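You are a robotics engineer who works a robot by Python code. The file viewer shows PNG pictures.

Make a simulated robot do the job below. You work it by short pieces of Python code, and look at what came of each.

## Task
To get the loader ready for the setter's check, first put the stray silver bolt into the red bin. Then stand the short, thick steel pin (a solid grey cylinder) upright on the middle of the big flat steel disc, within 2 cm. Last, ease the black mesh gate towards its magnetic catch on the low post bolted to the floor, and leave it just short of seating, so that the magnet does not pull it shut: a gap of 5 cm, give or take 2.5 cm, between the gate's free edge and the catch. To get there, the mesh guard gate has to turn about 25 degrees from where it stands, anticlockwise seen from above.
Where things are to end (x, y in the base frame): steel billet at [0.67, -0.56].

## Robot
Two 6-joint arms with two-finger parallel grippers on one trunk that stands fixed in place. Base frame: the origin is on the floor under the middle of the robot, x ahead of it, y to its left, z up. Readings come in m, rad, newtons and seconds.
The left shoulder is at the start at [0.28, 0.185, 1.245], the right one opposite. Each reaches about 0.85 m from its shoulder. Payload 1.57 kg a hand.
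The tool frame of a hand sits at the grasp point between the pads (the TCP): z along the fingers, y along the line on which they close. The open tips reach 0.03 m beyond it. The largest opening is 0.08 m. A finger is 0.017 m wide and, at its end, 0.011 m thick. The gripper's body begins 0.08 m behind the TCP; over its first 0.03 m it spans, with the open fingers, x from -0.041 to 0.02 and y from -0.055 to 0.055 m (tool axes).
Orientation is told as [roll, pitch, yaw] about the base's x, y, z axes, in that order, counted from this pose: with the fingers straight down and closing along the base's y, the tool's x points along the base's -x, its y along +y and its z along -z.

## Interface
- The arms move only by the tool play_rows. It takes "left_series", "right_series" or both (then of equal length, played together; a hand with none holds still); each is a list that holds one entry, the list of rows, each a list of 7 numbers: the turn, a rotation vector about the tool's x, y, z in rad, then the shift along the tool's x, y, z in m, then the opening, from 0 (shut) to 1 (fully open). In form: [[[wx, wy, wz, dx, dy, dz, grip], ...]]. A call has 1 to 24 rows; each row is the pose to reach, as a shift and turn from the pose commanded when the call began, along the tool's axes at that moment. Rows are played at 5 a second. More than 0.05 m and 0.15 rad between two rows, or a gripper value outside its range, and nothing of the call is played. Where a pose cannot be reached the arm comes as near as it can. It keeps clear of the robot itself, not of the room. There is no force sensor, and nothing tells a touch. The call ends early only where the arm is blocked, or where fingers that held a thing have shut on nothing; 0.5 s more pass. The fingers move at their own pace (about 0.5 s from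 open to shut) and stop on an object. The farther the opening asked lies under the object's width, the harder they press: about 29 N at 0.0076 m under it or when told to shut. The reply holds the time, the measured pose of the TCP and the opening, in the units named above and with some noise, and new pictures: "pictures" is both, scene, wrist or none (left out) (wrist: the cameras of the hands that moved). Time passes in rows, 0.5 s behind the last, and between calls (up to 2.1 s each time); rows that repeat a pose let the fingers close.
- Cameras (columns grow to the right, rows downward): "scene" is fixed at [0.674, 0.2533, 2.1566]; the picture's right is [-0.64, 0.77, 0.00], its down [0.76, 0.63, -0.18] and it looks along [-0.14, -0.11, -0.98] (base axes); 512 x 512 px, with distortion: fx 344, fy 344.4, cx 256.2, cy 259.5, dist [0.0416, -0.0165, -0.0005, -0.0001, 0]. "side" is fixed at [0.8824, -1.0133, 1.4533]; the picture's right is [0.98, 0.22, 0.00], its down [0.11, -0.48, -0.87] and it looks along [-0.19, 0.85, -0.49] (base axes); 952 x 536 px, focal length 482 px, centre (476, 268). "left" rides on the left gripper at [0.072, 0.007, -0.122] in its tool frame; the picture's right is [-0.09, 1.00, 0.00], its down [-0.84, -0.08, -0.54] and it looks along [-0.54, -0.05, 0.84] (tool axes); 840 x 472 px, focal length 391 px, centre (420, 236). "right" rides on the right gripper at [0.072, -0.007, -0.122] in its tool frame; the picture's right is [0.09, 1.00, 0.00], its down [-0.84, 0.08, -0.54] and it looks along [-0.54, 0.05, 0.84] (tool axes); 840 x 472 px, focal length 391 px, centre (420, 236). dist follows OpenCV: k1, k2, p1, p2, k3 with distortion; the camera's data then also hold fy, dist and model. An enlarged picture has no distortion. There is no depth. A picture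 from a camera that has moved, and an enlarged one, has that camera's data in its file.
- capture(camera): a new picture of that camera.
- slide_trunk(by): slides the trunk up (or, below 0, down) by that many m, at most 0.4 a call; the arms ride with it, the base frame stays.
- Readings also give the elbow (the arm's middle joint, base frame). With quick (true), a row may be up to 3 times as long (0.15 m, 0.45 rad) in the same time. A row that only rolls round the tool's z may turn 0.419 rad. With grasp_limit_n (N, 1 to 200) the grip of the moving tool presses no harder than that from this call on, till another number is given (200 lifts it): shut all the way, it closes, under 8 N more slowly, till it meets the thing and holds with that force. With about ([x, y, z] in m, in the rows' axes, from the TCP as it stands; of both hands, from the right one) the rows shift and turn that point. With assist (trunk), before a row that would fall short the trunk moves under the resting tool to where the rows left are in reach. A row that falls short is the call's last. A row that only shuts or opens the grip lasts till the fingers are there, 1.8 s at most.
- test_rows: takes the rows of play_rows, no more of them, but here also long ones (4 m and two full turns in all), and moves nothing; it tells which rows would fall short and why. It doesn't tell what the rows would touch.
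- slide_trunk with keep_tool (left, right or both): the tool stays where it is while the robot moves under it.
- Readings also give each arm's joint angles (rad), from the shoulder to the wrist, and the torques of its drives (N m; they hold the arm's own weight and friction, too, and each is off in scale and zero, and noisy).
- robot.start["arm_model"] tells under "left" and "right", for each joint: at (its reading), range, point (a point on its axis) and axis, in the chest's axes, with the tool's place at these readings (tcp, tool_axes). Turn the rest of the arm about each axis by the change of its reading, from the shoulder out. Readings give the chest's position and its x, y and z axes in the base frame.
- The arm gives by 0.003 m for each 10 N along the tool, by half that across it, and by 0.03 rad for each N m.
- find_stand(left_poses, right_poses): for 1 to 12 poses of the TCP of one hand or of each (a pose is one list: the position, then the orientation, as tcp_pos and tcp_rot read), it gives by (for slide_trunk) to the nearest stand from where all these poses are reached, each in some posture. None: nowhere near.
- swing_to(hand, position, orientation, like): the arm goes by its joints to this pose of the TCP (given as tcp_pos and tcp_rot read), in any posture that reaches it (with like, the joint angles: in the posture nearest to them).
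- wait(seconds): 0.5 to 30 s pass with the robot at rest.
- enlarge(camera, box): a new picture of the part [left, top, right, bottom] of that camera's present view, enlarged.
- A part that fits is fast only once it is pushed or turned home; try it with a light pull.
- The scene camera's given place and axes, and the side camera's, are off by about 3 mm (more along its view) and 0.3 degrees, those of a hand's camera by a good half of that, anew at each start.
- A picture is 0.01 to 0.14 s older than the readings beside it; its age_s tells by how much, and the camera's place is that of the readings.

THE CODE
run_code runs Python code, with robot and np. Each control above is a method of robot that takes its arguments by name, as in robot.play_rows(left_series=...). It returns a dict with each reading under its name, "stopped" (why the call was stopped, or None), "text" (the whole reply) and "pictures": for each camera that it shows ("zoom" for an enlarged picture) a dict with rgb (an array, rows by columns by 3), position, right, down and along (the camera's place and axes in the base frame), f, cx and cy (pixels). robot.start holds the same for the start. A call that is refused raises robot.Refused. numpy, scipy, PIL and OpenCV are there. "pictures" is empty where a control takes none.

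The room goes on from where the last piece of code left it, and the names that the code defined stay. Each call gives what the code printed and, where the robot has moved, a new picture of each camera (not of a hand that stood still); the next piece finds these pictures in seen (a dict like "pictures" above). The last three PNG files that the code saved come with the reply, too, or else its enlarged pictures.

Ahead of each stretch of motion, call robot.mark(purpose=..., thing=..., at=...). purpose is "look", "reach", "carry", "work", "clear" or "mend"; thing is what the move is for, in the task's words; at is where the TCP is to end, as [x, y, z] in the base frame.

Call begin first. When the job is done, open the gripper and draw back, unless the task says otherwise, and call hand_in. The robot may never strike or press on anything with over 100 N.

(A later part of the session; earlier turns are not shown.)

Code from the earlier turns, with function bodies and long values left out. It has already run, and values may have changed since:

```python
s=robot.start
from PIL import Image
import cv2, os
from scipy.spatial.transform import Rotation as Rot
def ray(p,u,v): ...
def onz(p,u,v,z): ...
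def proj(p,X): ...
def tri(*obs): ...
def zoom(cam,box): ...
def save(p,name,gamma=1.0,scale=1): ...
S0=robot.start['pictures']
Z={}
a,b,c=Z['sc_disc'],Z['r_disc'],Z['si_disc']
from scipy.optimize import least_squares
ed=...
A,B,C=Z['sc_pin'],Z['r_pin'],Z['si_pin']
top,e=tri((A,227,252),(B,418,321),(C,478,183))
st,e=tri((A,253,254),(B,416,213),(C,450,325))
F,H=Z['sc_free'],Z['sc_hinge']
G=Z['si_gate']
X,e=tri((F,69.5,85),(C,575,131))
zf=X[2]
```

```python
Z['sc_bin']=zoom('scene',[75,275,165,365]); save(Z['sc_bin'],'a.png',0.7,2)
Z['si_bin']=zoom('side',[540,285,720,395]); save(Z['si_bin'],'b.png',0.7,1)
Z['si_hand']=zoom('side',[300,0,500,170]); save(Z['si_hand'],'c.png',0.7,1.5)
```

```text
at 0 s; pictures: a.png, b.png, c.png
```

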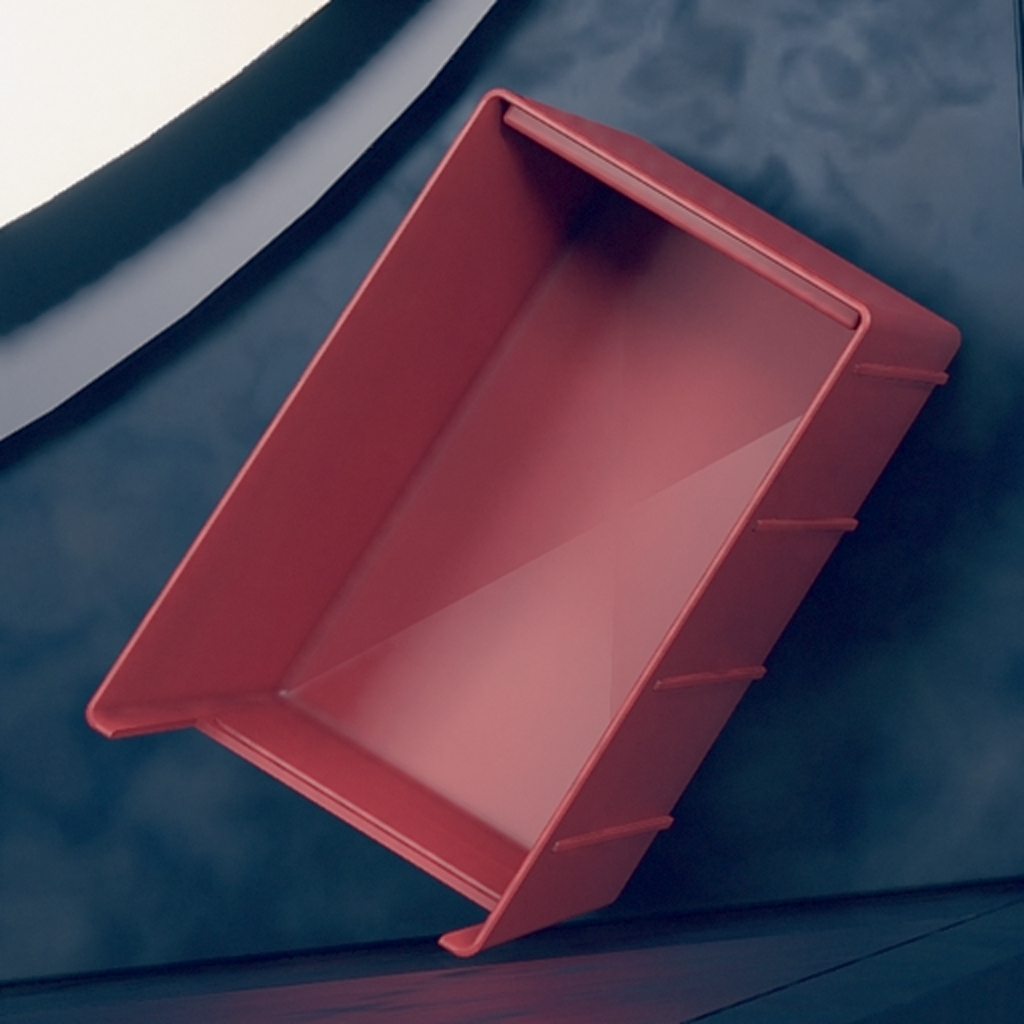

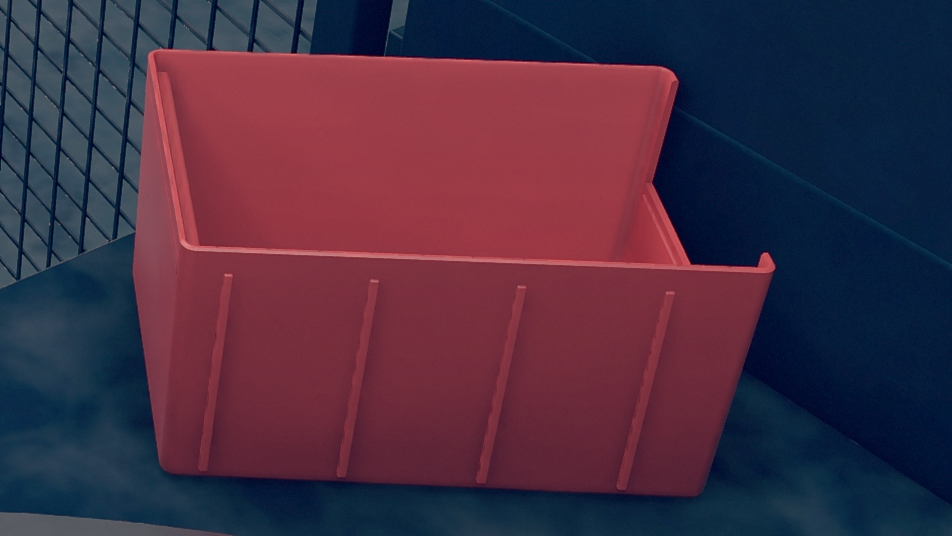

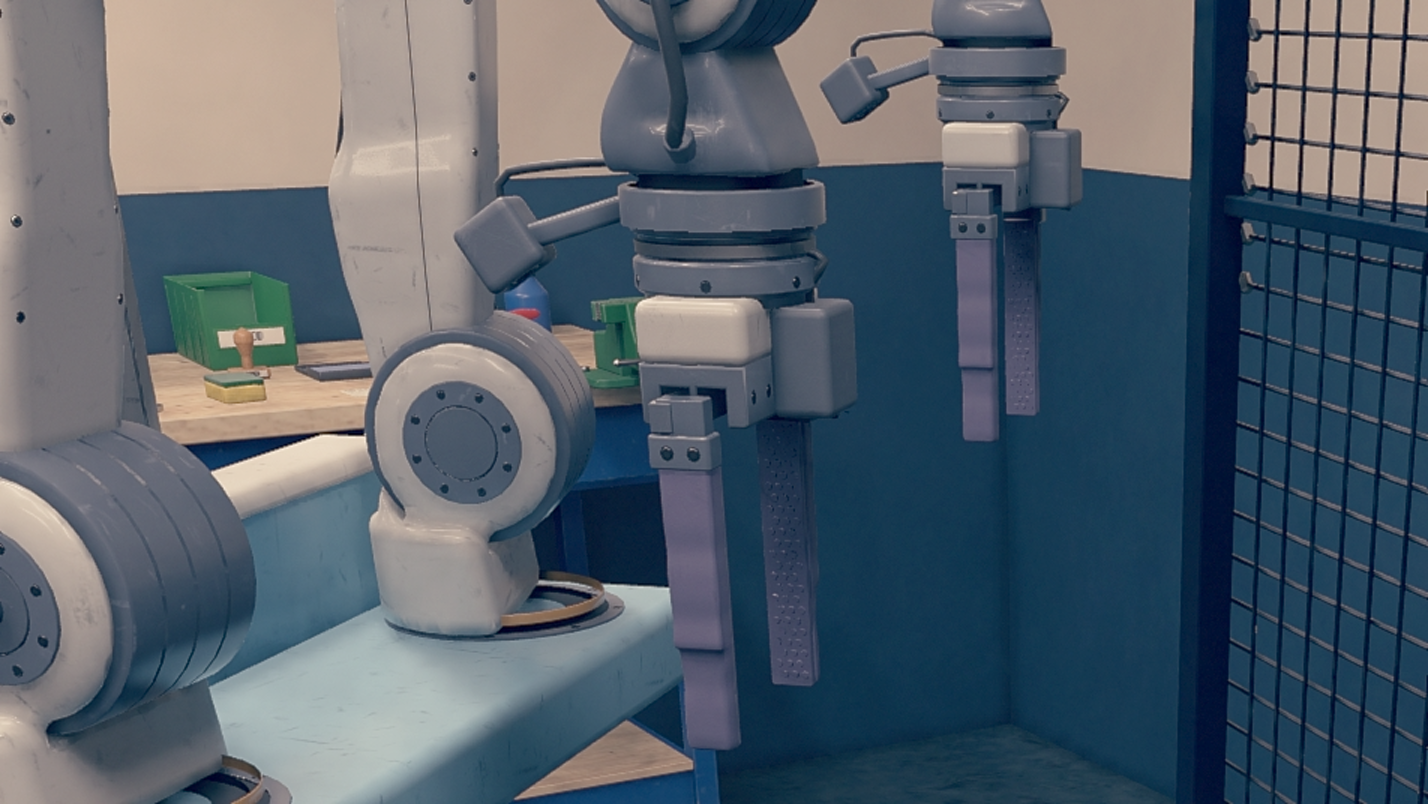

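```python
P,Q=Z['sc_bin'],Z['si_bin']
binc=[tri((P,248,44),(Q,183,250)),tri((P,435,156),(Q,150,50)),tri((P,235,478),(Q,672,68)),tri((P,43,360),(Q,774,270))]
for x in binc: print(x)
print('bottom',tri((P,481,168),(Q,133,275)))
Hh=Z['si_hand']
print(proj(Hh,[[0.575,-0.2026-.045,1.212],[0.575,-0.2026+.04,1.212],[0.5014,-0.2092,1.3645],[0.5534,0.2536-.045,1.2437],[0.5534,0.2536+.04,1.2437]])*1.5)
print('pedestal',tri((S0['scene'],180,160),(S0['side'],223,451)),tri((S0['scene'],177,103),(S0['side'],66,514)))
AM=robot.start['arm_model']
R0=np.diag([-1.,1,-1])
def rpy2R(r): return Rot.from_euler('xyz',r).as_matrix()@R0
def R2rpy(R): return Rot.from_matrix(R@R0.T).as_euler('xyz')
def fk(h,q,chest):
    m=AM[h];T=np.eye(4);pts=[]
    for i in range(7):
        p=np.array(m['point'][i]);ax=np.array(m['axis'][i])
        pts.append(T[:3,:3]@p+T[:3,3]+chest)
        if np.linalg.norm(ax)<.5: continue
        R=Rot.from_rotvec(ax/np.linalg.norm(ax)*(q[i]-m['at'][i])).as_matrix()
        M=np.eye(4);M[:3,:3]=R;M[:3,3]=p-R@p;T=T@M
    return T[:3,:3]@np.array(m['tcp'])+T[:3,3]+chest, T[:3,:3]@np.array(m['tool_axes']).T, np.array(pts)
IDX=[0,1,3,4,5,6]
def ik(h,p,R,q0,chest):
    rg=np.array(AM[h]['range'])[IDX]
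    def f(x):
        q=np.zeros(7);q[IDX]=x;pp,RR,_=fk(h,q,chest)
        return np.r_[pp-p,0.2*Rot.from_matrix(RR@R.T).as_rotvec()]
    r=least_squares(f,np.clip(np.array(q0)[IDX],rg[:,0]+1e-4,rg[:,1]-1e-4),bounds=(rg[:,0],rg[:,1]))
    q=np.zeros(7);q[IDX]=r.x;return q,float(np.linalg.norm(r.fun))
ch=np.array(s['chest position'])
d=np.radians
for dz in (0,-.1,-.15,-.2):
    c2=ch+[0,0,dz]
    print(dz)
    for nm,p,r in (('bolt',[.66,-.556,.862],[0,0,d(-44)]),('bin',[.97,-.155,.81],[0,d(-25),d(5)]),('binup',[.93,-.155,.95],[0,d(-25),d(5)]),('pin',[.719,-.27,.80],[0,0,d(-10)]),('place',[.665,-.56,.88],[0,0,d(-44)])):
        print(nm,*ik('right',np.array(p),rpy2R(r),s['right_joint angles'],c2))
```

```text
(array([ 0.8915, -0.2315,  0.8729]), [0.0031, 0.0031])
(array([ 0.868 , -0.0871,  0.8753]), [0.0038, 0.0038])
(array([ 1.0979, -0.0493,  0.8738]), [0.0048, 0.0048])
(array([ 1.1213, -0.1936,  0.8731]), [0.0032, 0.0032])
bottom (array([ 0.8716, -0.0897,  0.7492]), [0.0032, 0.0032])
[[ 712.5154  749.9201]
 [ 788.9236  688.7794]
 [ 519.6036  278.273 ]
 [ 975.7434  443.0533]
 [1014.7196  417.3123]]
pedestal (array([ 0.305 , -0.4927,  0.6904]), [0.0345, 0.0345]) (array([ 0.1247, -0.6728,  0.7029]), [0.0147, 0.0147])
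0
bolt [ 0.7736  1.3034  0.      1.1884 -0.0001  0.6498 -0.0056] 2.3055031022627614e-09
bin [-0.037   1.8423  0.      0.2288  0.0361  0.6002 -0.0747] 0.011643603652012873
binup [-0.0394  1.2067  0.      1.1236  0.0552  0.376  -0.0948] 9.217855528716806e-11
pin [ 0.191   1.3175  0.      1.5246 -0.      0.2995 -0.0166] 4.5095578309859214e-10
place [ 0.7724  1.2732  0.      1.1793 -0.0001  0.689  -0.0044] 3.406052268825087e-13
-0.1
bolt [ 0.7736  1.0628  0.      1.3188 -0.0001  0.76   -0.0056] 1.116173689410306e-09
bin [-0.0367  1.4773  0.      0.6597  0.0396  0.5691 -0.0793] 9.19643833353556e-11
binup [-0.0394  1.0034  0.      1.1767  0.0403  0.5259 -0.0784] 4.78382609697951e-13
pin [ 0.191   1.0421  0.      1.7031 -0.      0.3965 -0.0166] 5.523670776356548e-10
place [ 0.7724  1.0419  0.      1.2892 -0.0001  0.8104 -0.0044] 1.2054347066737336e-09
-0.15
bolt [ 0.7736  0.9603  0.      1.3379 -0.0001  0.8434 -0.0056] 3.581079538232455e-11
bin [-0.0367  1.3414  0.      0.7762  0.0385  0.5886 -0.0779] 3.412191716731122e-09
binup [-0.0394  0.9239  0.      1.155   0.0345  0.6271 -0.0714] 5.743749949919037e-13
pin [ 0.191   0.9133  0.      1.7522 -0.      0.4762 -0.0166] 1.9544152077584892e-11
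place [ 0.7724  0.9449  0.      1.2981 -0.0001  0.8986 -0.0044] 8.036127871171762e-11
-0.2
bolt [ 0.7736  0.8708  0.      1.3281 -0.0001  0.9427 -0.0056] 4.665140135755701e-12
bin [-0.0367  1.2333  0.      0.8294  0.0356  0.6434 -0.0744] 9.54786861311845e-11
binup [-0.0394  0.8615  0.      1.0997  0.0298  0.7447 -0.0654] 7.193779450468557e-12
pin [ 0.191   0.7923  0.      1.7754 -0.0001  0.5739 -0.0166] 7.216892233413116e-13
place [ 0.7724  0.8618  0.      1.2774 -0.0001  1.0024 -0.0044] 1.3102807361607034e-11
at 0 s; pictures: none, as the robot has not moved
```

```python
from scipy.interpolate import PchipInterpolator, CubicSpline
CMD={h:[np.array(s[h+'_tcp_pos']),rpy2R([0,0,0]),1.0] for h in('left','right')}
LAST=s
def rows_of(h,poses):
    p0,Rc,_=CMD[h]
    return [[*map(float,Rot.from_matrix(Rc.T@R).as_rotvec()),*map(float,Rc.T@(np.array(p)-p0)),float(np.clip(g,0,1))] for p,R,g in poses]
def show(r,h):
    print('stopped',r['stopped'],'t',r['time_s'],r[h+'_tcp_pos'],np.degrees(r[h+'_tcp_rot']).round(1),'w',r[h+'_width'],'q',r[h+'_joint angles'],'tau',r[h+'_joint torques'],'chest',r['chest position'])
def play(h,poses,**kw):
    global LAST
    r=robot.play_rows(**{h+'_series':[rows_of(h,poses)]},**kw)
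    LAST=r;p,R,g=poses[-1];CMD[h]=[np.array(p,float),R,g];show(r,h)
    if r['stopped']: print(r['text'])
    return r
def test(h,poses):
    print(robot.test_rows(**{h+'_series':[rows_of(h,poses)]})['text'])
def path(h,vias,vmax=0.042,wmax=0.12,start=None,ramp=(3,4),nmin=2):
    # vias: (pos,rpy_deg,grip); a smooth curve through them with eased ends
    p0,Rs,g0=start or CMD[h]
    K=[np.r_[p0,R2rpy(Rs),g0]]+[np.r_[p,np.radians(r),g] for p,r,g in vias];K=np.array(K)
    seg=np.maximum(np.linalg.norm(np.diff(K[:,:3],axis=0),axis=1)/vmax,np.linalg.norm(np.diff(K[:,3:6],axis=0),axis=1)/wmax)
    t=np.r_[0,np.cumsum(np.maximum(seg,1e-3)**0.8)]
    f=PchipInterpolator(t,K);tt=np.linspace(0,t[-1],600);D=f(tt)
    L=np.r_[0,np.cumsum(np.maximum(np.linalg.norm(np.diff(D[:,:3],axis=0),axis=1)/vmax,np.linalg.norm(np.diff(D[:,3:6],axis=0),axis=1)/wmax)+1e-9)]
    n=nmin
    while True:
        i=np.arange(n)+.5;v=np.minimum(1,np.minimum(i/ramp[0]+.1,(n-i)/ramp[1]+.02))
        if v.sum()>=L[-1]:break
        n+=1
    X=f(np.interp(np.cumsum(v)/v.sum()*L[-1],L,tt))
    return [(x[:3],rpy2R(x[3:6]),x[6]) for x in X]
robot.mark(purpose='reach',thing='stray silver bolt',at=[0.661,-0.557,0.865])
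r=robot.slide_trunk(by=-0.12);show(r,'right');show(r,'left')
for h in CMD: CMD[h][0]=CMD[h][0]+[0,0,-0.12]
ps=path('right',[([0.661,-0.557,0.92],[0,0,-44],0.5)])
print(len(ps));test('right',ps)
r=play('right',ps)
```

```text
stopped None t 2.0 [0.5738, -0.2025, 1.1229] [ 0.  -0.2 -0.1] w 0.0801 q [0.061, -0.044, 0.0, 2.108, 0.0, 1.075, -0.061] tau [0.13, -5.07, -0.2, -3.05, 0.0, -0.07, -0.03] chest [0.2806, -0.0006, 1.1245]
stopped None t 2.0 [0.5543, 0.252, 1.1548] [0.1 0.  0. ] w 0.08 q [0.243, -0.112, 0.0, 2.065, 0.0, 1.187, -0.243] tau [-0.16, -5.2, -0.02, -4.43, 0.0, -0.03, -0.02] chest [0.2806, -0.0006, 1.1245]
14
every row is in reach
stopped None t 5.5 [0.6606, -0.557, 0.9183] [  0.3   0.  -44.2] w 0.0406 q [0.777, 0.916, 0.0, 1.325, 0.005, 0.901, -0.01] tau [-0.12, -15.86, -0.18, -3.2, -0.03, 0.11, -0.01] chest [0.2807, -0.0006, 1.1246]
at 5 s; pictures: scene, right, left, side
```

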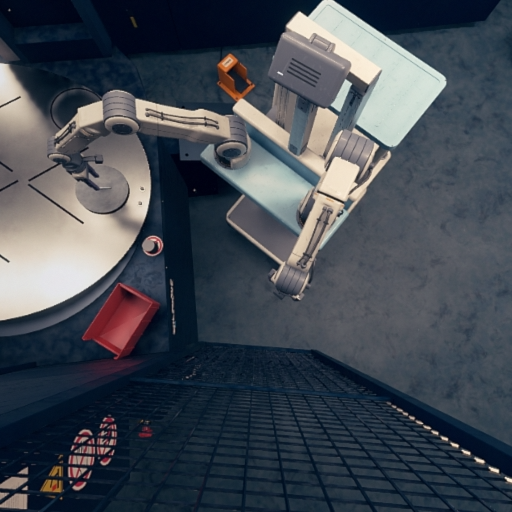

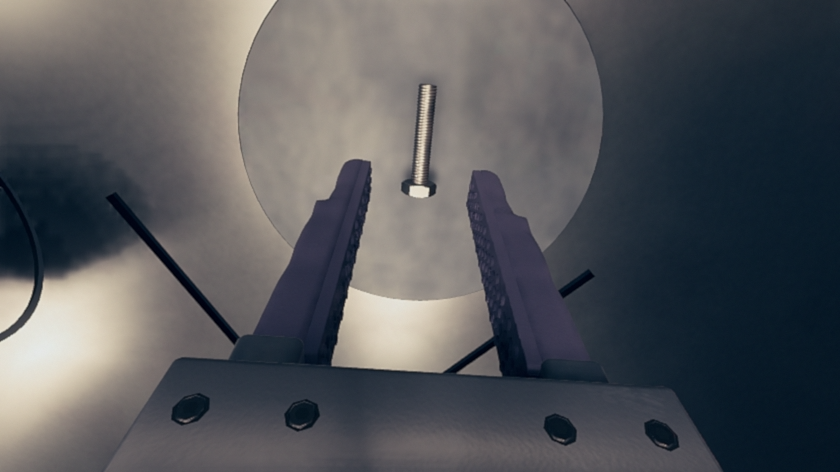

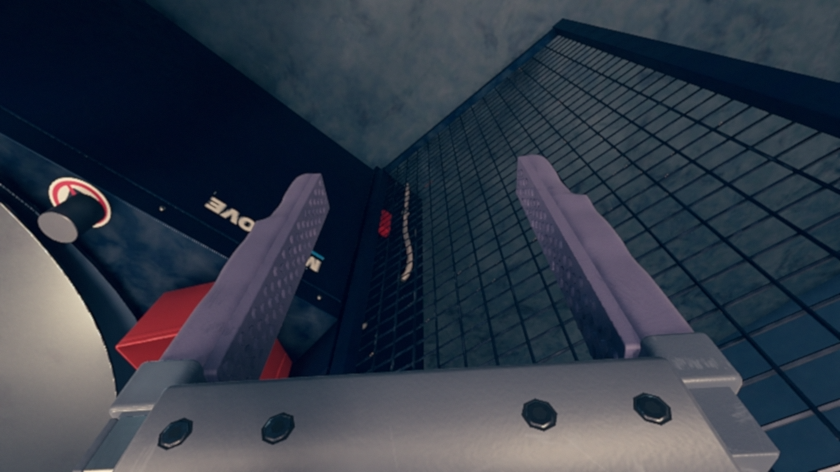

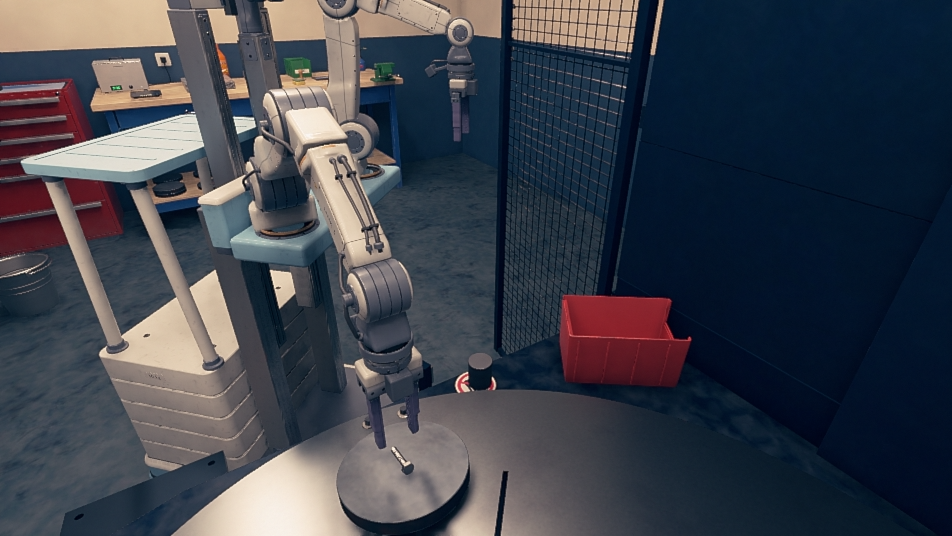

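```python
S1=dict(seen)
Z['r_bolt']=zoom('right',[300,70,540,210])
Z['si_bolt']=zoom('side',[320,400,480,490])
Z['sc_bolt']=zoom('scene',[62,145,148,231])
```

```text
at 5 s; pictures: 024_zoom.png, 025_zoom.png, 026_zoom.png
```

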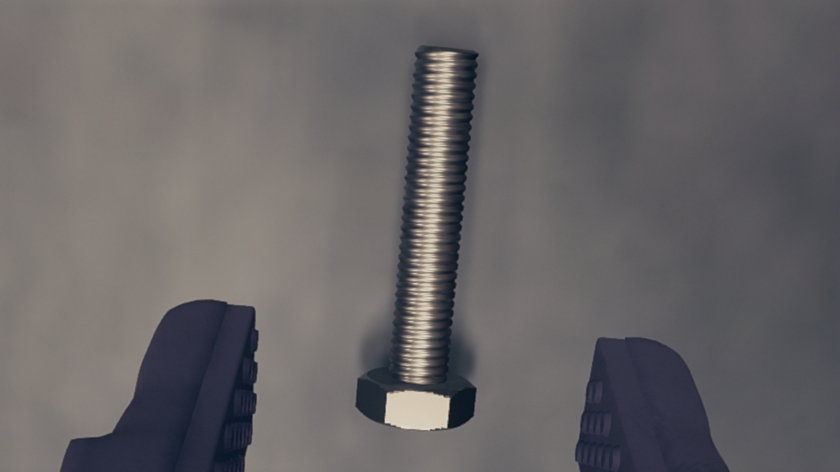

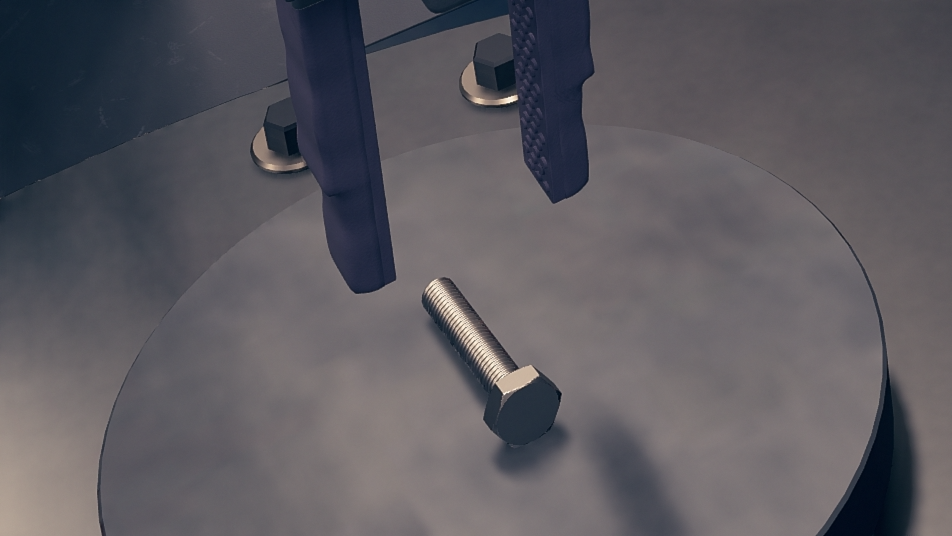

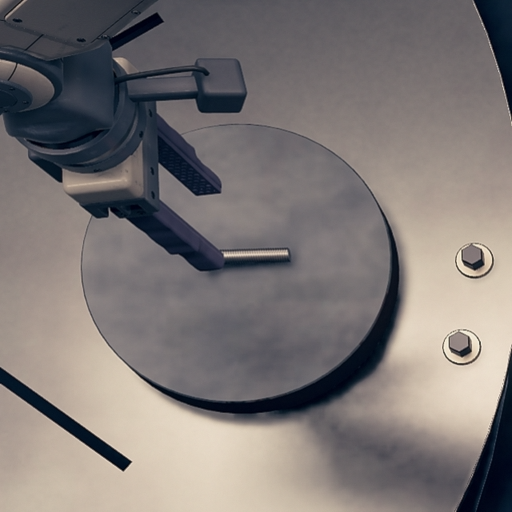

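```python
rb,sb=Z['r_bolt'],Z['si_bolt']
print('tip',tri((rb,447,49),(b,424,207)),tri((rb,447,49),(sb,438,293)),tri((rb,447,49),(a,290,254.5)))
print('head top flat',tri((rb,417,409),(b,346,287)),tri((rb,417,409),(sb,518,379)),tri((rb,417,409),(a,201,252)))
ed['d']=[(238,120),(603,120),(420,300),(276,1),(567,1),(290,243),(550,245)]
cams={'a':a,'b':b,'c':c,'d':S1['right']}
for k in cams:
    Pp=np.array([onz(cams[k],u,v,0.833)[:2] for u,v in ed[k]])-[.664,-.56]
    print(k,[(int(np.degrees(np.arctan2(y,x))),round(float(np.hypot(x,y)),4)) for x,y in Pp])
def res(q):
    n=np.array([q[4],q[5],1]);out=[]
    for k in cams:
        for u,v in ed[k]:
            o,dd=ray(cams[k],u,v);X=o+dd*np.dot(q[:3]-o,n)/np.dot(dd,n);out.append(np.linalg.norm(X-q[:3])-q[3])
    return out
rr=least_squares(res,[.664,-.56,.833,.1,0,0]);print(rr.x,np.std(rr.fun))
```

```text
tip (array([ 0.6382, -0.5356,  0.8346]), [0.0014, 0.0014]) (array([ 0.6406, -0.5346,  0.8355]), [0.0014, 0.0014]) (array([ 0.6376, -0.5346,  0.8344]), [0.0021, 0.0021])
head top flat (array([ 0.673 , -0.5692,  0.857 ]), [0.0015, 0.0015]) (array([ 0.6768, -0.5696,  0.8544]), [0.0014, 0.0014]) (array([ 0.6735, -0.5683,  0.8571]), [0.0014, 0.0014])
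a [(-49, 0.1024), (-138, 0.0999), (132, 0.1062), (46, 0.0983), (-1, 0.097), (176, 0.0979), (-91, 0.1055), (92, 0.104)]
b [(-106, 0.1051), (-176, 0.102), (84, 0.1015), (-1, 0.1015), (-144, 0.1012), (-54, 0.1081), (43, 0.0977), (138, 0.1078)]
c [(-150, 0.0952), (92, 0.0921), (21, 0.1033), (-79, 0.0881), (157, 0.0873), (57, 0.1016), (-36, 0.0889), (-116, 0.0936)]
d [(-138, 0.0984), (60, 0.0988), (-38, 0.1114), (-175, 0.0966), (97, 0.0974), (-91, 0.1044), (13, 0.1057)]
[ 0.663  -0.5585  0.834   0.0991 -0.1137  0.0994] 0.0018041251674609847
at 5 s; pictures: none, as the robot has not moved
```

```python
print('slot A near end',tri((S0['scene'],83.3,222.8),(S0['right'],199,199),(S0['side'],505.5,471),(S1['right'],592,272)))
print('slot A far end',tri((S0['scene'],29,185),(S0['right'],15,204)))
print('slot B near end',tri((a,161,17),(S1['right'],110,195)))
print('hex2',tri((a,459,344),(b,685,154),(sb,496,49)))
Z['si_d2']=zoom('side',[300,420,520,536]);save(Z['si_d2'],'a.png',0.5,1.3)
save(S0['side'],'b.png',0.6,1.5)
save(S0['right'],'c.png',0.6,1.7)
```

```text
slot A near end (array([ 0.8142, -0.5247,  0.8216]), [0.0025, 0.0024, 0.0039, 0.0008])
slot A far end (array([ 0.8317, -0.7833,  0.8467]), [0.0027, 0.0027])
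slot B near end (array([ 0.5671, -0.7339,  0.8193]), [0.0016, 0.0016])
hex2 (array([ 0.6095, -0.419 ,  0.8021]), [0.0015, 0.0025, 0.0033])
at 5 s; pictures: a.png, b.png, c.png
```

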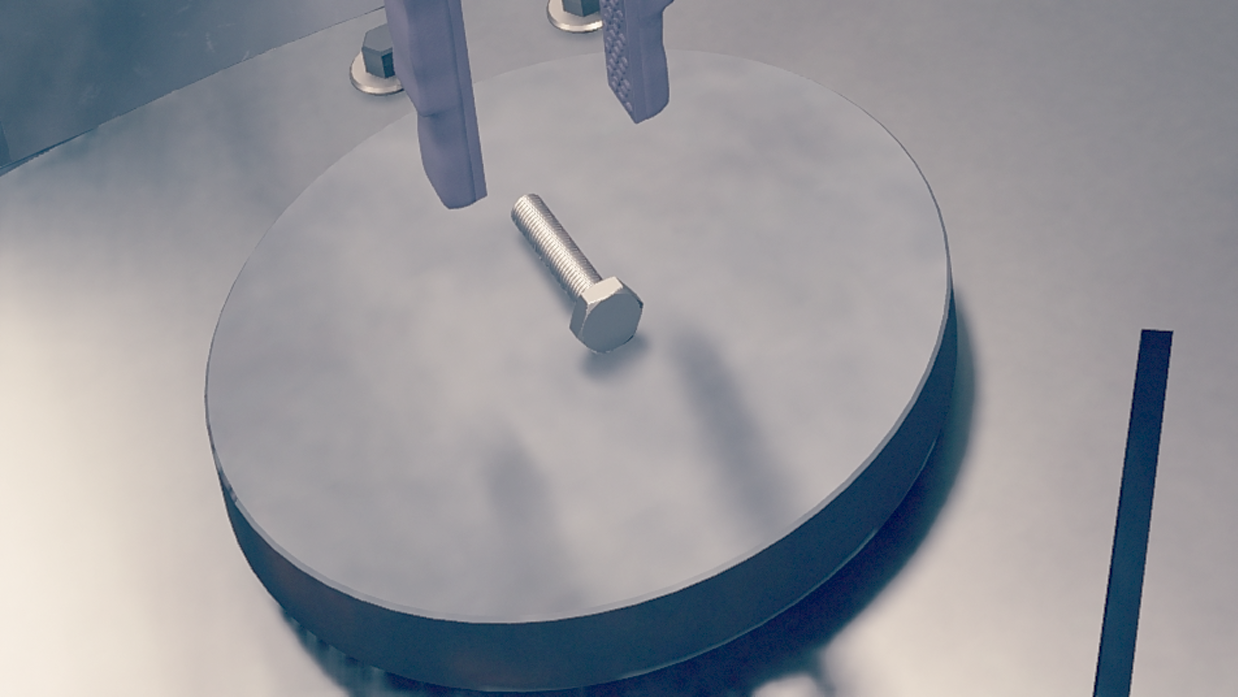

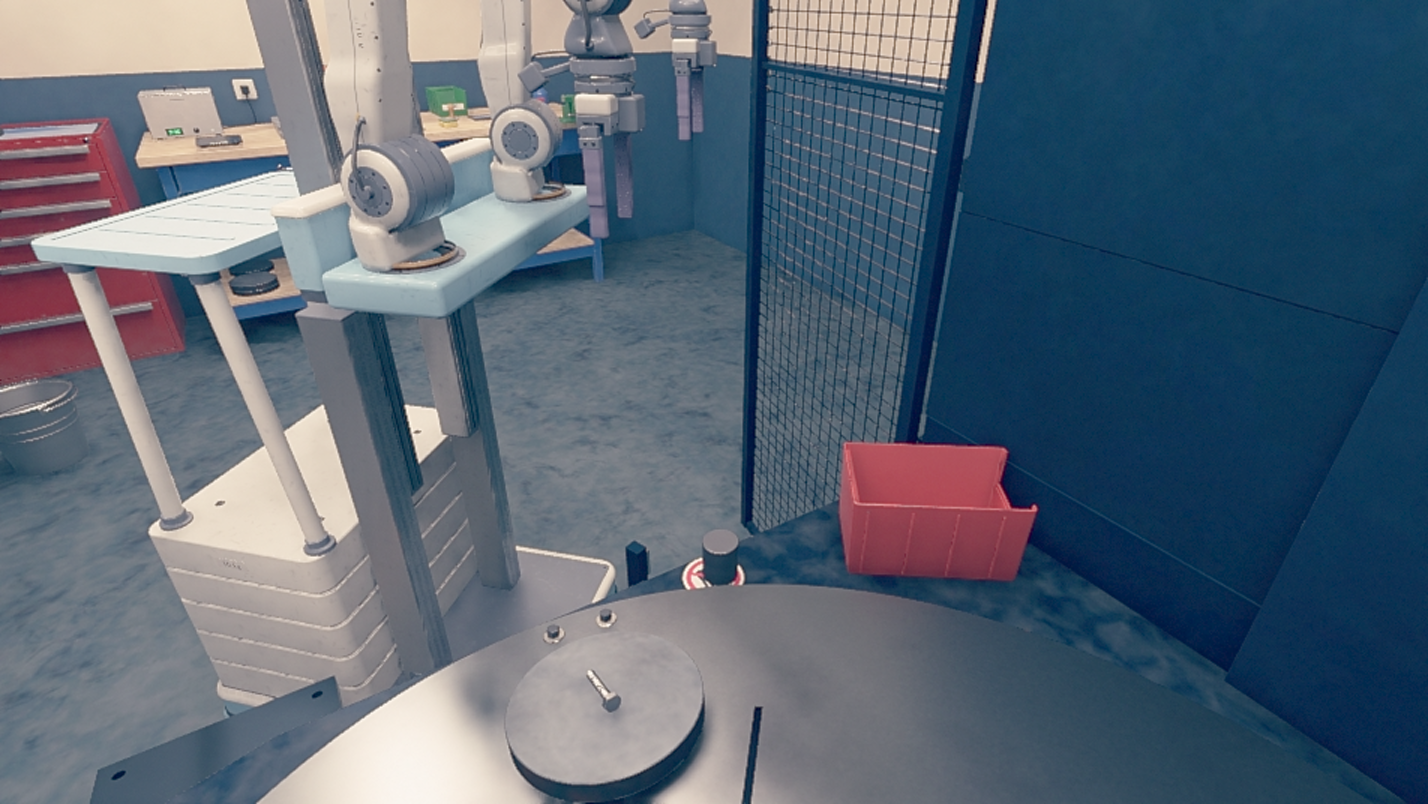

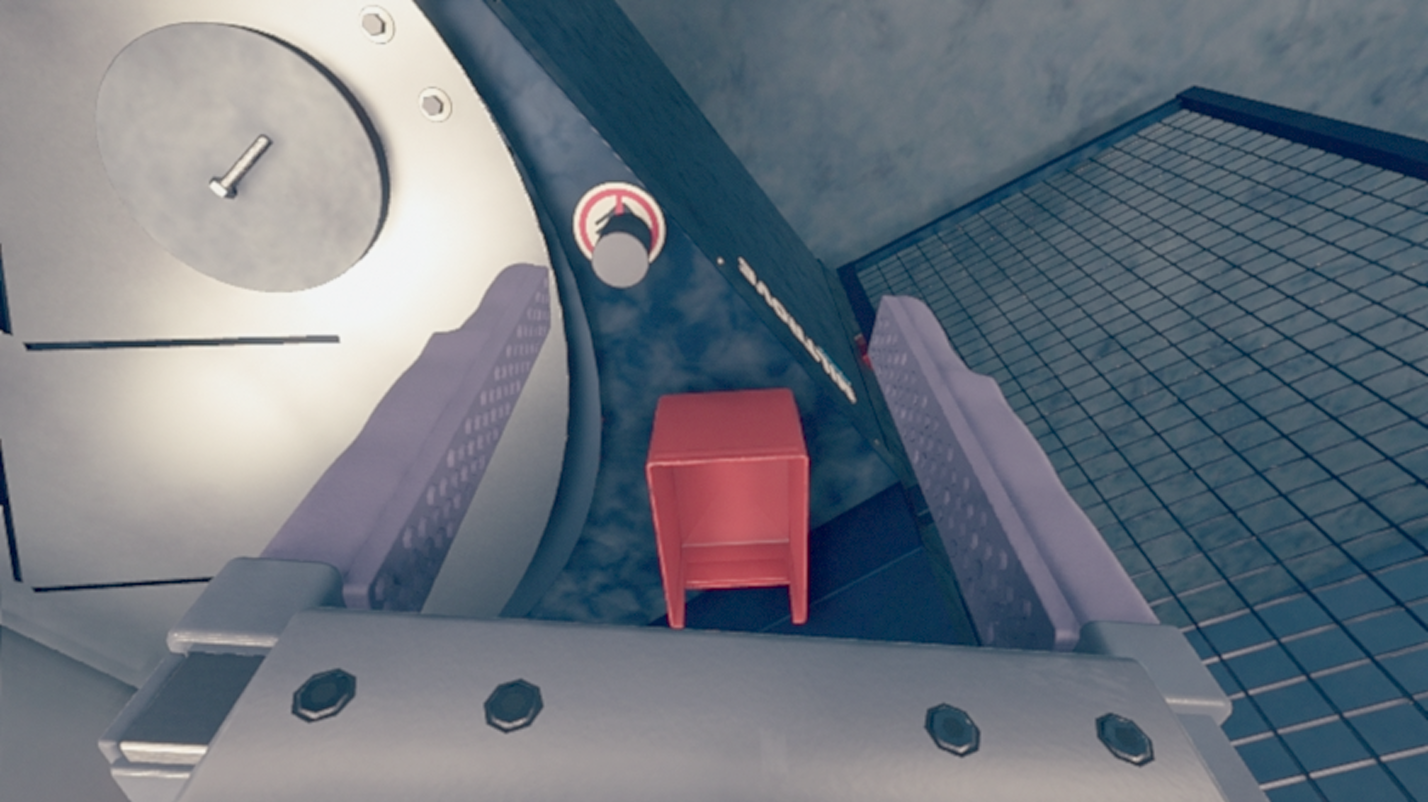

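```python
t1=onz(rb,447,49,0.835);t2=onz(rb,417,409,0.856);t3=onz(rb,424,310,0.844)
print(t1,t2,t3,np.degrees(np.arctan2(*(t3-t1)[[1,0]])))
# finger tips as seen by the hand camera against the model
pt=np.array(LAST['right_tcp_pos']);Rt=rpy2R(LAST['right_tcp_rot'])
print(proj(rb,[pt+Rt@[.0085,sy*.0203,.03] for sy in(-1,1)]), 'seen (255,306),(597,338)')
print(proj(sb,[pt+Rt@[-.0085,sy*.0203,.03] for sy in(-1,1)]), 'seen (396,280),(553,203)')
def boxpts(lo,hi,n=6): return np.array(np.meshgrid(*[np.linspace(l,h,n) for l,h in zip(lo,hi)])).reshape(3,-1).T
def handpts(w):
    return {'fing':np.r_[boxpts([-.0085,w/2,-.08],[.0085,w/2+.016,.03]),boxpts([-.0085,-w/2-.016,-.08],[.0085,-w/2,.03])],
    'body':boxpts([-.041,-.055,-.12],[.02,.055,-.078]),'flange':boxpts([-.04,-.04,-.2],[.04,.04,-.12]),
    'cam':boxpts([.06,-.03,-.152],[.097,.03,-.114]),'brk':boxpts([.035,-.015,-.15],[.07,.015,-.128])}
bo=np.array([.880,-.159,0]);ba=np.radians(9.3);Rb=Rot.from_euler('z',ba).as_matrix()
def dbox(Pp,lo,hi): return np.linalg.norm(np.maximum(0,np.maximum(np.array(lo)-Pp,Pp-np.array(hi))),axis=1).min()
walls=[([0,-.073,.75],[.01,.073,.875]),([0,-.073,.75],[.233,-.069,.875]),([0,.069,.75],[.233,.073,.875]),([.215,-.073,.75],[.233,.073,.82]),([0,-.073,.74],[.23,.073,.754])]
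def binclear(p,R,w):
    return {k:round(min(dbox(((v@R.T+p)-bo)@Rb,*wl) for wl in walls),3) for k,v in handpts(w).items()}
ch=np.array(LAST['chest position'])
for sx in (.08,.09,.10,.11):
  for z in (.80,.81,.82):
    for tl in (20,25,30):
        p=bo+Rb@[sx,0,z];R=rpy2R(d([0,-tl,9.3]));q,e=ik('right',p,R,LAST['right_joint angles'],ch)
        print(sx,z,tl,p,round(q[3],2),round(e,4),binclear(p,R,.035))
```

```text
[ 0.6395 -0.5354  0.835 ] [ 0.675  -0.5698  0.856 ] [ 0.6667 -0.5617  0.844 ] -43.99248809225774
[[269.3842 308.965 ]
 [594.8234 338.0198]] seen (255,306),(597,338)
[[396.9567 294.5693]
 [548.6823 220.727 ]] seen (396,280),(553,203)
0.08 0.8 20 [ 0.9589 -0.1461  0.8   ] 0.6 0.0 {'fing': np.float64(0.015), 'body': np.float64(0.014), 'flange': np.float64(0.024), 'cam': np.float64(0.019), 'brk': np.float64(0.03)}
0.08 0.8 25 [ 0.9589 -0.1461  0.8   ] 0.82 0.0 {'fing': np.float64(0.015), 'body': np.float64(0.012), 'flange': np.float64(0.018), 'cam': np.float64(0.023), 'brk': np.float64(0.026)}
0.08 0.8 30 [ 0.9589 -0.1461  0.8   ] 0.96 0.0 {'fing': np.float64(0.016), 'body': np.float64(0.005), 'flange': np.float64(0.017), 'cam': np.float64(0.029), 'brk': np.float64(0.023)}
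0.08 0.81 20 [ 0.9589 -0.1461  0.81  ] 0.63 0.0 {'fing': np.float64(0.025), 'body': np.float64(0.014), 'flange': np.float64(0.034), 'cam': np.float64(0.027), 'brk': np.float64(0.04)}
0.08 0.81 25 [ 0.9589 -0.1461  0.81  ] 0.84 0.0 {'fing': np.float64(0.025), 'body': np.float64(0.014), 'flange': np.float64(0.028), 'cam': np.float64(0.026), 'brk': np.float64(0.035)}
0.08 0.81 30 [ 0.9589 -0.1461  0.81  ] 0.98 0.0 {'fing': np.float64(0.023), 'body': np.float64(0.009), 'flange': np.float64(0.024), 'cam': np.float64(0.029), 'brk': np.float64(0.032)}
0.08 0.82 20 [ 0.9589 -0.1461  0.82  ] 0.65 0.0 {'fing': np.float64(0.035), 'body': np.float64(0.018), 'flange': np.float64(0.044), 'cam': np.float64(0.035), 'brk': np.float64(0.049)}
0.08 0.82 25 [ 0.9589 -0.1461  0.82  ] 0.86 0.0 {'fing': np.float64(0.032), 'body': np.float64(0.016), 'flange': np.float64(0.038), 'cam': np.float64(0.032), 'brk': np.float64(0.044)}
0.08 0.82 30 [ 0.9589 -0.1461  0.82  ] 1.0 0.0 {'fing': np.float64(0.025), 'body': np.float64(0.014), 'flange': np.float64(0.032), 'cam': np.float64(0.032), 'brk': np.float64(0.04)}
0.09 0.8 20 [ 0.9688 -0.1445  0.8   ] 0.32 0.0 {'fing': np.float64(0.015), 'body': np.float64(0.014), 'flange': np.float64(0.024), 'cam': np.float64(0.013), 'brk': np.float64(0.027)}
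0.09 0.8 25 [ 0.9688 -0.1445  0.8   ] 0.7 0.0 {'fing': np.float64(0.015), 'body': np.float64(0.014), 'flange': np.float64(0.017), 'cam': np.float64(0.013), 'brk': np.float64(0.022)}
0.09 0.8 30 [ 0.9688 -0.1445  0.8   ] 0.87 0.0 {'fing': np.float64(0.016), 'body': np.float64(0.012), 'flange': np.float64(0.01), 'cam': np.float64(0.019), 'brk': np.float64(0.018)}
0.09 0.81 20 [ 0.9688 -0.1445  0.81  ] 0.41 0.0 {'fing': np.float64(0.025), 'body': np.float64(0.014), 'flange': np.float64(0.034), 'cam': np.float64(0.022), 'brk': np.float64(0.036)}
0.09 0.81 25 [ 0.9688 -0.1445  0.81  ] 0.72 0.0 {'fing': np.float64(0.025), 'body': np.float64(0.014), 'flange': np.float64(0.027), 'cam': np.float64(0.018), 'brk': np.float64(0.031)}
0.09 0.81 30 [ 0.9688 -0.1445  0.81  ] 0.89 0.0 {'fing': np.float64(0.026), 'body': np.float64(0.014), 'flange': np.float64(0.019), 'cam': np.float64(0.019), 'brk': np.float64(0.027)}
0.09 0.82 20 [ 0.9688 -0.1445  0.82  ] 0.46 0.0 {'fing': np.float64(0.035), 'body': np.float64(0.018), 'flange': np.float64(0.044), 'cam': np.float64(0.032), 'brk': np.float64(0.046)}
0.09 0.82 25 [ 0.9688 -0.1445  0.82  ] 0.74 0.0 {'fing': np.float64(0.035), 'body': np.float64(0.016), 'flange': np.float64(0.037), 'cam': np.float64(0.026), 'brk': np.float64(0.04)}
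0.09 0.82 30 [ 0.9688 -0.1445  0.82  ] 0.91 0.0 {'fing': np.float64(0.034), 'body': np.float64(0.014), 'flange': np.float64(0.029), 'cam': np.float64(0.023), 'brk': np.float64(0.035)}
0.1 0.8 20 [ 0.9787 -0.1428  0.8   ] 0.23 0.0065 {'fing': np.float64(0.015), 'body': np.float64(0.014), 'flange': np.float64(0.027), 'cam': np.float64(0.009), 'brk': np.float64(0.023)}
0.1 0.8 25 [ 0.9787 -0.1428  0.8   ] 0.53 0.0 {'fing': np.float64(0.015), 'body': np.float64(0.014), 'flange': np.float64(0.017), 'cam': np.float64(0.004), 'brk': np.float64(0.018)}
0.1 0.8 30 [ 0.9787 -0.1428  0.8   ] 0.77 0.0 {'fing': np.float64(0.016), 'body': np.float64(0.014), 'flange': np.float64(0.009), 'cam': np.float64(0.009), 'brk': np.float64(0.013)}
0.1 0.81 20 [ 0.9787 -0.1428  0.81  ] 0.23 0.0053 {'fing': np.float64(0.025), 'body': np.float64(0.014), 'flange': np.float64(0.036), 'cam': np.float64(0.019), 'brk': np.float64(0.033)}
0.1 0.81 25 [ 0.9787 -0.1428  0.81  ] 0.57 0.0 {'fing': np.float64(0.025), 'body': np.float64(0.014), 'flange': np.float64(0.027), 'cam': np.float64(0.013), 'brk': np.float64(0.027)}
0.1 0.81 30 [ 0.9787 -0.1428  0.81  ] 0.79 0.0 {'fing': np.float64(0.026), 'body': np.float64(0.014), 'flange': np.float64(0.019), 'cam': np.float64(0.01), 'brk': np.float64(0.022)}
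0.1 0.82 20 [ 0.9787 -0.1428  0.82  ] 0.23 0.0041 {'fing': np.float64(0.035), 'body': np.float64(0.018), 'flange': np.float64(0.046), 'cam': np.float64(0.028), 'brk': np.float64(0.042)}
0.1 0.82 25 [ 0.9787 -0.1428  0.82  ] 0.6 0.0 {'fing': np.float64(0.035), 'body': np.float64(0.016), 'flange': np.float64(0.037), 'cam': np.float64(0.022), 'brk': np.float64(0.036)}
0.1 0.82 30 [ 0.9787 -0.1428  0.82  ] 0.81 0.0 {'fing': np.float64(0.035), 'body': np.float64(0.014), 'flange': np.float64(0.029), 'cam': np.float64(0.016), 'brk': np.float64(0.031)}
0.11 0.8 20 [ 0.9886 -0.1412  0.8   ] 0.23 0.0136 {'fing': np.float64(0.015), 'body': np.float64(0.014), 'flange': np.float64(0.032), 'cam': np.float64(0.007), 'brk': np.float64(0.021)}
0.11 0.8 25 [ 0.9886 -0.1412  0.8   ] 0.23 0.0019 {'fing': np.float64(0.015), 'body': np.float64(0.014), 'flange': np.float64(0.021), 'cam': np.float64(0.0), 'brk': np.float64(0.014)}
0.11 0.8 30 [ 0.9886 -0.1412  0.8   ] 0.63 0.0 {'fing': np.float64(0.016), 'body': np.float64(0.014), 'flange': np.float64(0.01), 'cam': np.float64(0.0), 'brk': np.float64(0.008)}
0.11 0.81 20 [ 0.9886 -0.1412  0.81  ] 0.23 0.0123 {'fing': np.float64(0.025), 'body': np.float64(0.014), 'flange': np.float64(0.04), 'cam': np.float64(0.015), 'brk': np.float64(0.031)}
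0.11 0.81 25 [ 0.9886 -0.1412  0.81  ] 0.23 0.0005 {'fing': np.float64(0.025), 'body': np.float64(0.014), 'flange': np.float64(0.03), 'cam': np.float64(0.009), 'brk': np.float64(0.023)}
0.11 0.81 30 [ 0.9886 -0.1412  0.81  ] 0.66 0.0 {'fing': np.float64(0.026), 'body': np.float64(0.014), 'flange': np.float64(0.02), 'cam': np.float64(0.004), 'brk': np.float64(0.017)}
0.11 0.82 20 [ 0.9886 -0.1412  0.82  ] 0.23 0.0112 {'fing': np.float64(0.035), 'body': np.float64(0.018), 'flange': np.float64(0.049), 'cam': np.float64(0.025), 'brk': np.float64(0.041)}
0.11 0.82 25 [ 0.9886 -0.1412  0.82  ] 0.34 0.0 {'fing': np.float64(0.035), 'body': np.float64(0.016), 'flange': np.float64(0.039), 'cam': np.float64(0.018), 'brk': np.float64(0.032)}
0.11 0.82 30 [ 0.9886 -0.1412  0.82  ] 0.69 0.0 {'fing': np.float64(0.035), 'body': np.float64(0.014), 'flange': np.float64(0.029), 'cam': np.float64(0.011), 'brk': np.float64(0.025)}
at 5 s; pictures: none, as the robot has not moved
```

```python
scb=Z['sc_bolt']
tips=[pt+Rt@[sx*.0085,sy*.0213,.03] for sx in(-1,1) for sy in(-1,1)]
print(proj(scb,tips))
def over(p,X,name,crop=None,sc=1,gamma=.6):
    im=(255*(p['rgb']/255.)**gamma).astype(np.uint8);U=np.atleast_2d(proj(p,X))
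    if crop: im=im[crop[1]:crop[3],crop[0]:crop[2]];U=U-crop[:2]
    im=cv2.resize(im,None,fx=sc,fy=sc,interpolation=cv2.INTER_CUBIC)
    for u in U: cv2.circle(im,(int(u[0]*sc),int(u[1]*sc)),2,(0,255,0),-1)
    Image.fromarray(im).save(name)
over(scb,tips,'a.png',[120,120,320,300],5)
over(sb,tips,'b.png',[250,100,650,480],2.5)
from scipy.ndimage import map_coordinates, gaussian_filter
def circ(q,th):
    n=np.array([q[4],q[5],1]);n/=np.linalg.norm(n);e1=np.cross([0,1,0],n);e1/=np.linalg.norm(e1);e2=np.cross(n,e1)
    return q[:3]+q[3]*(np.outer(np.cos(th),e1)+np.outer(np.sin(th),e2))
over(S1['right'],circ(rr.x,np.linspace(0,6.28,60)),'c.png',None,1.7,1)
print('shank dia',62/rb['f']*np.dot(t1-rb['position'],rb['along']),'head',120/rb['f']*np.dot(t2-[0,0,.008]-rb['position'],rb['along']))
```

```text
[[189.5072 200.4534]
 [191.2536 261.9354]
 [215.67   197.7151]
 [217.5671 259.1659]]
shank dia 0.009257216242735043 head 0.019342342365014347
at 5 s; pictures: a.png, b.png, c.png
```

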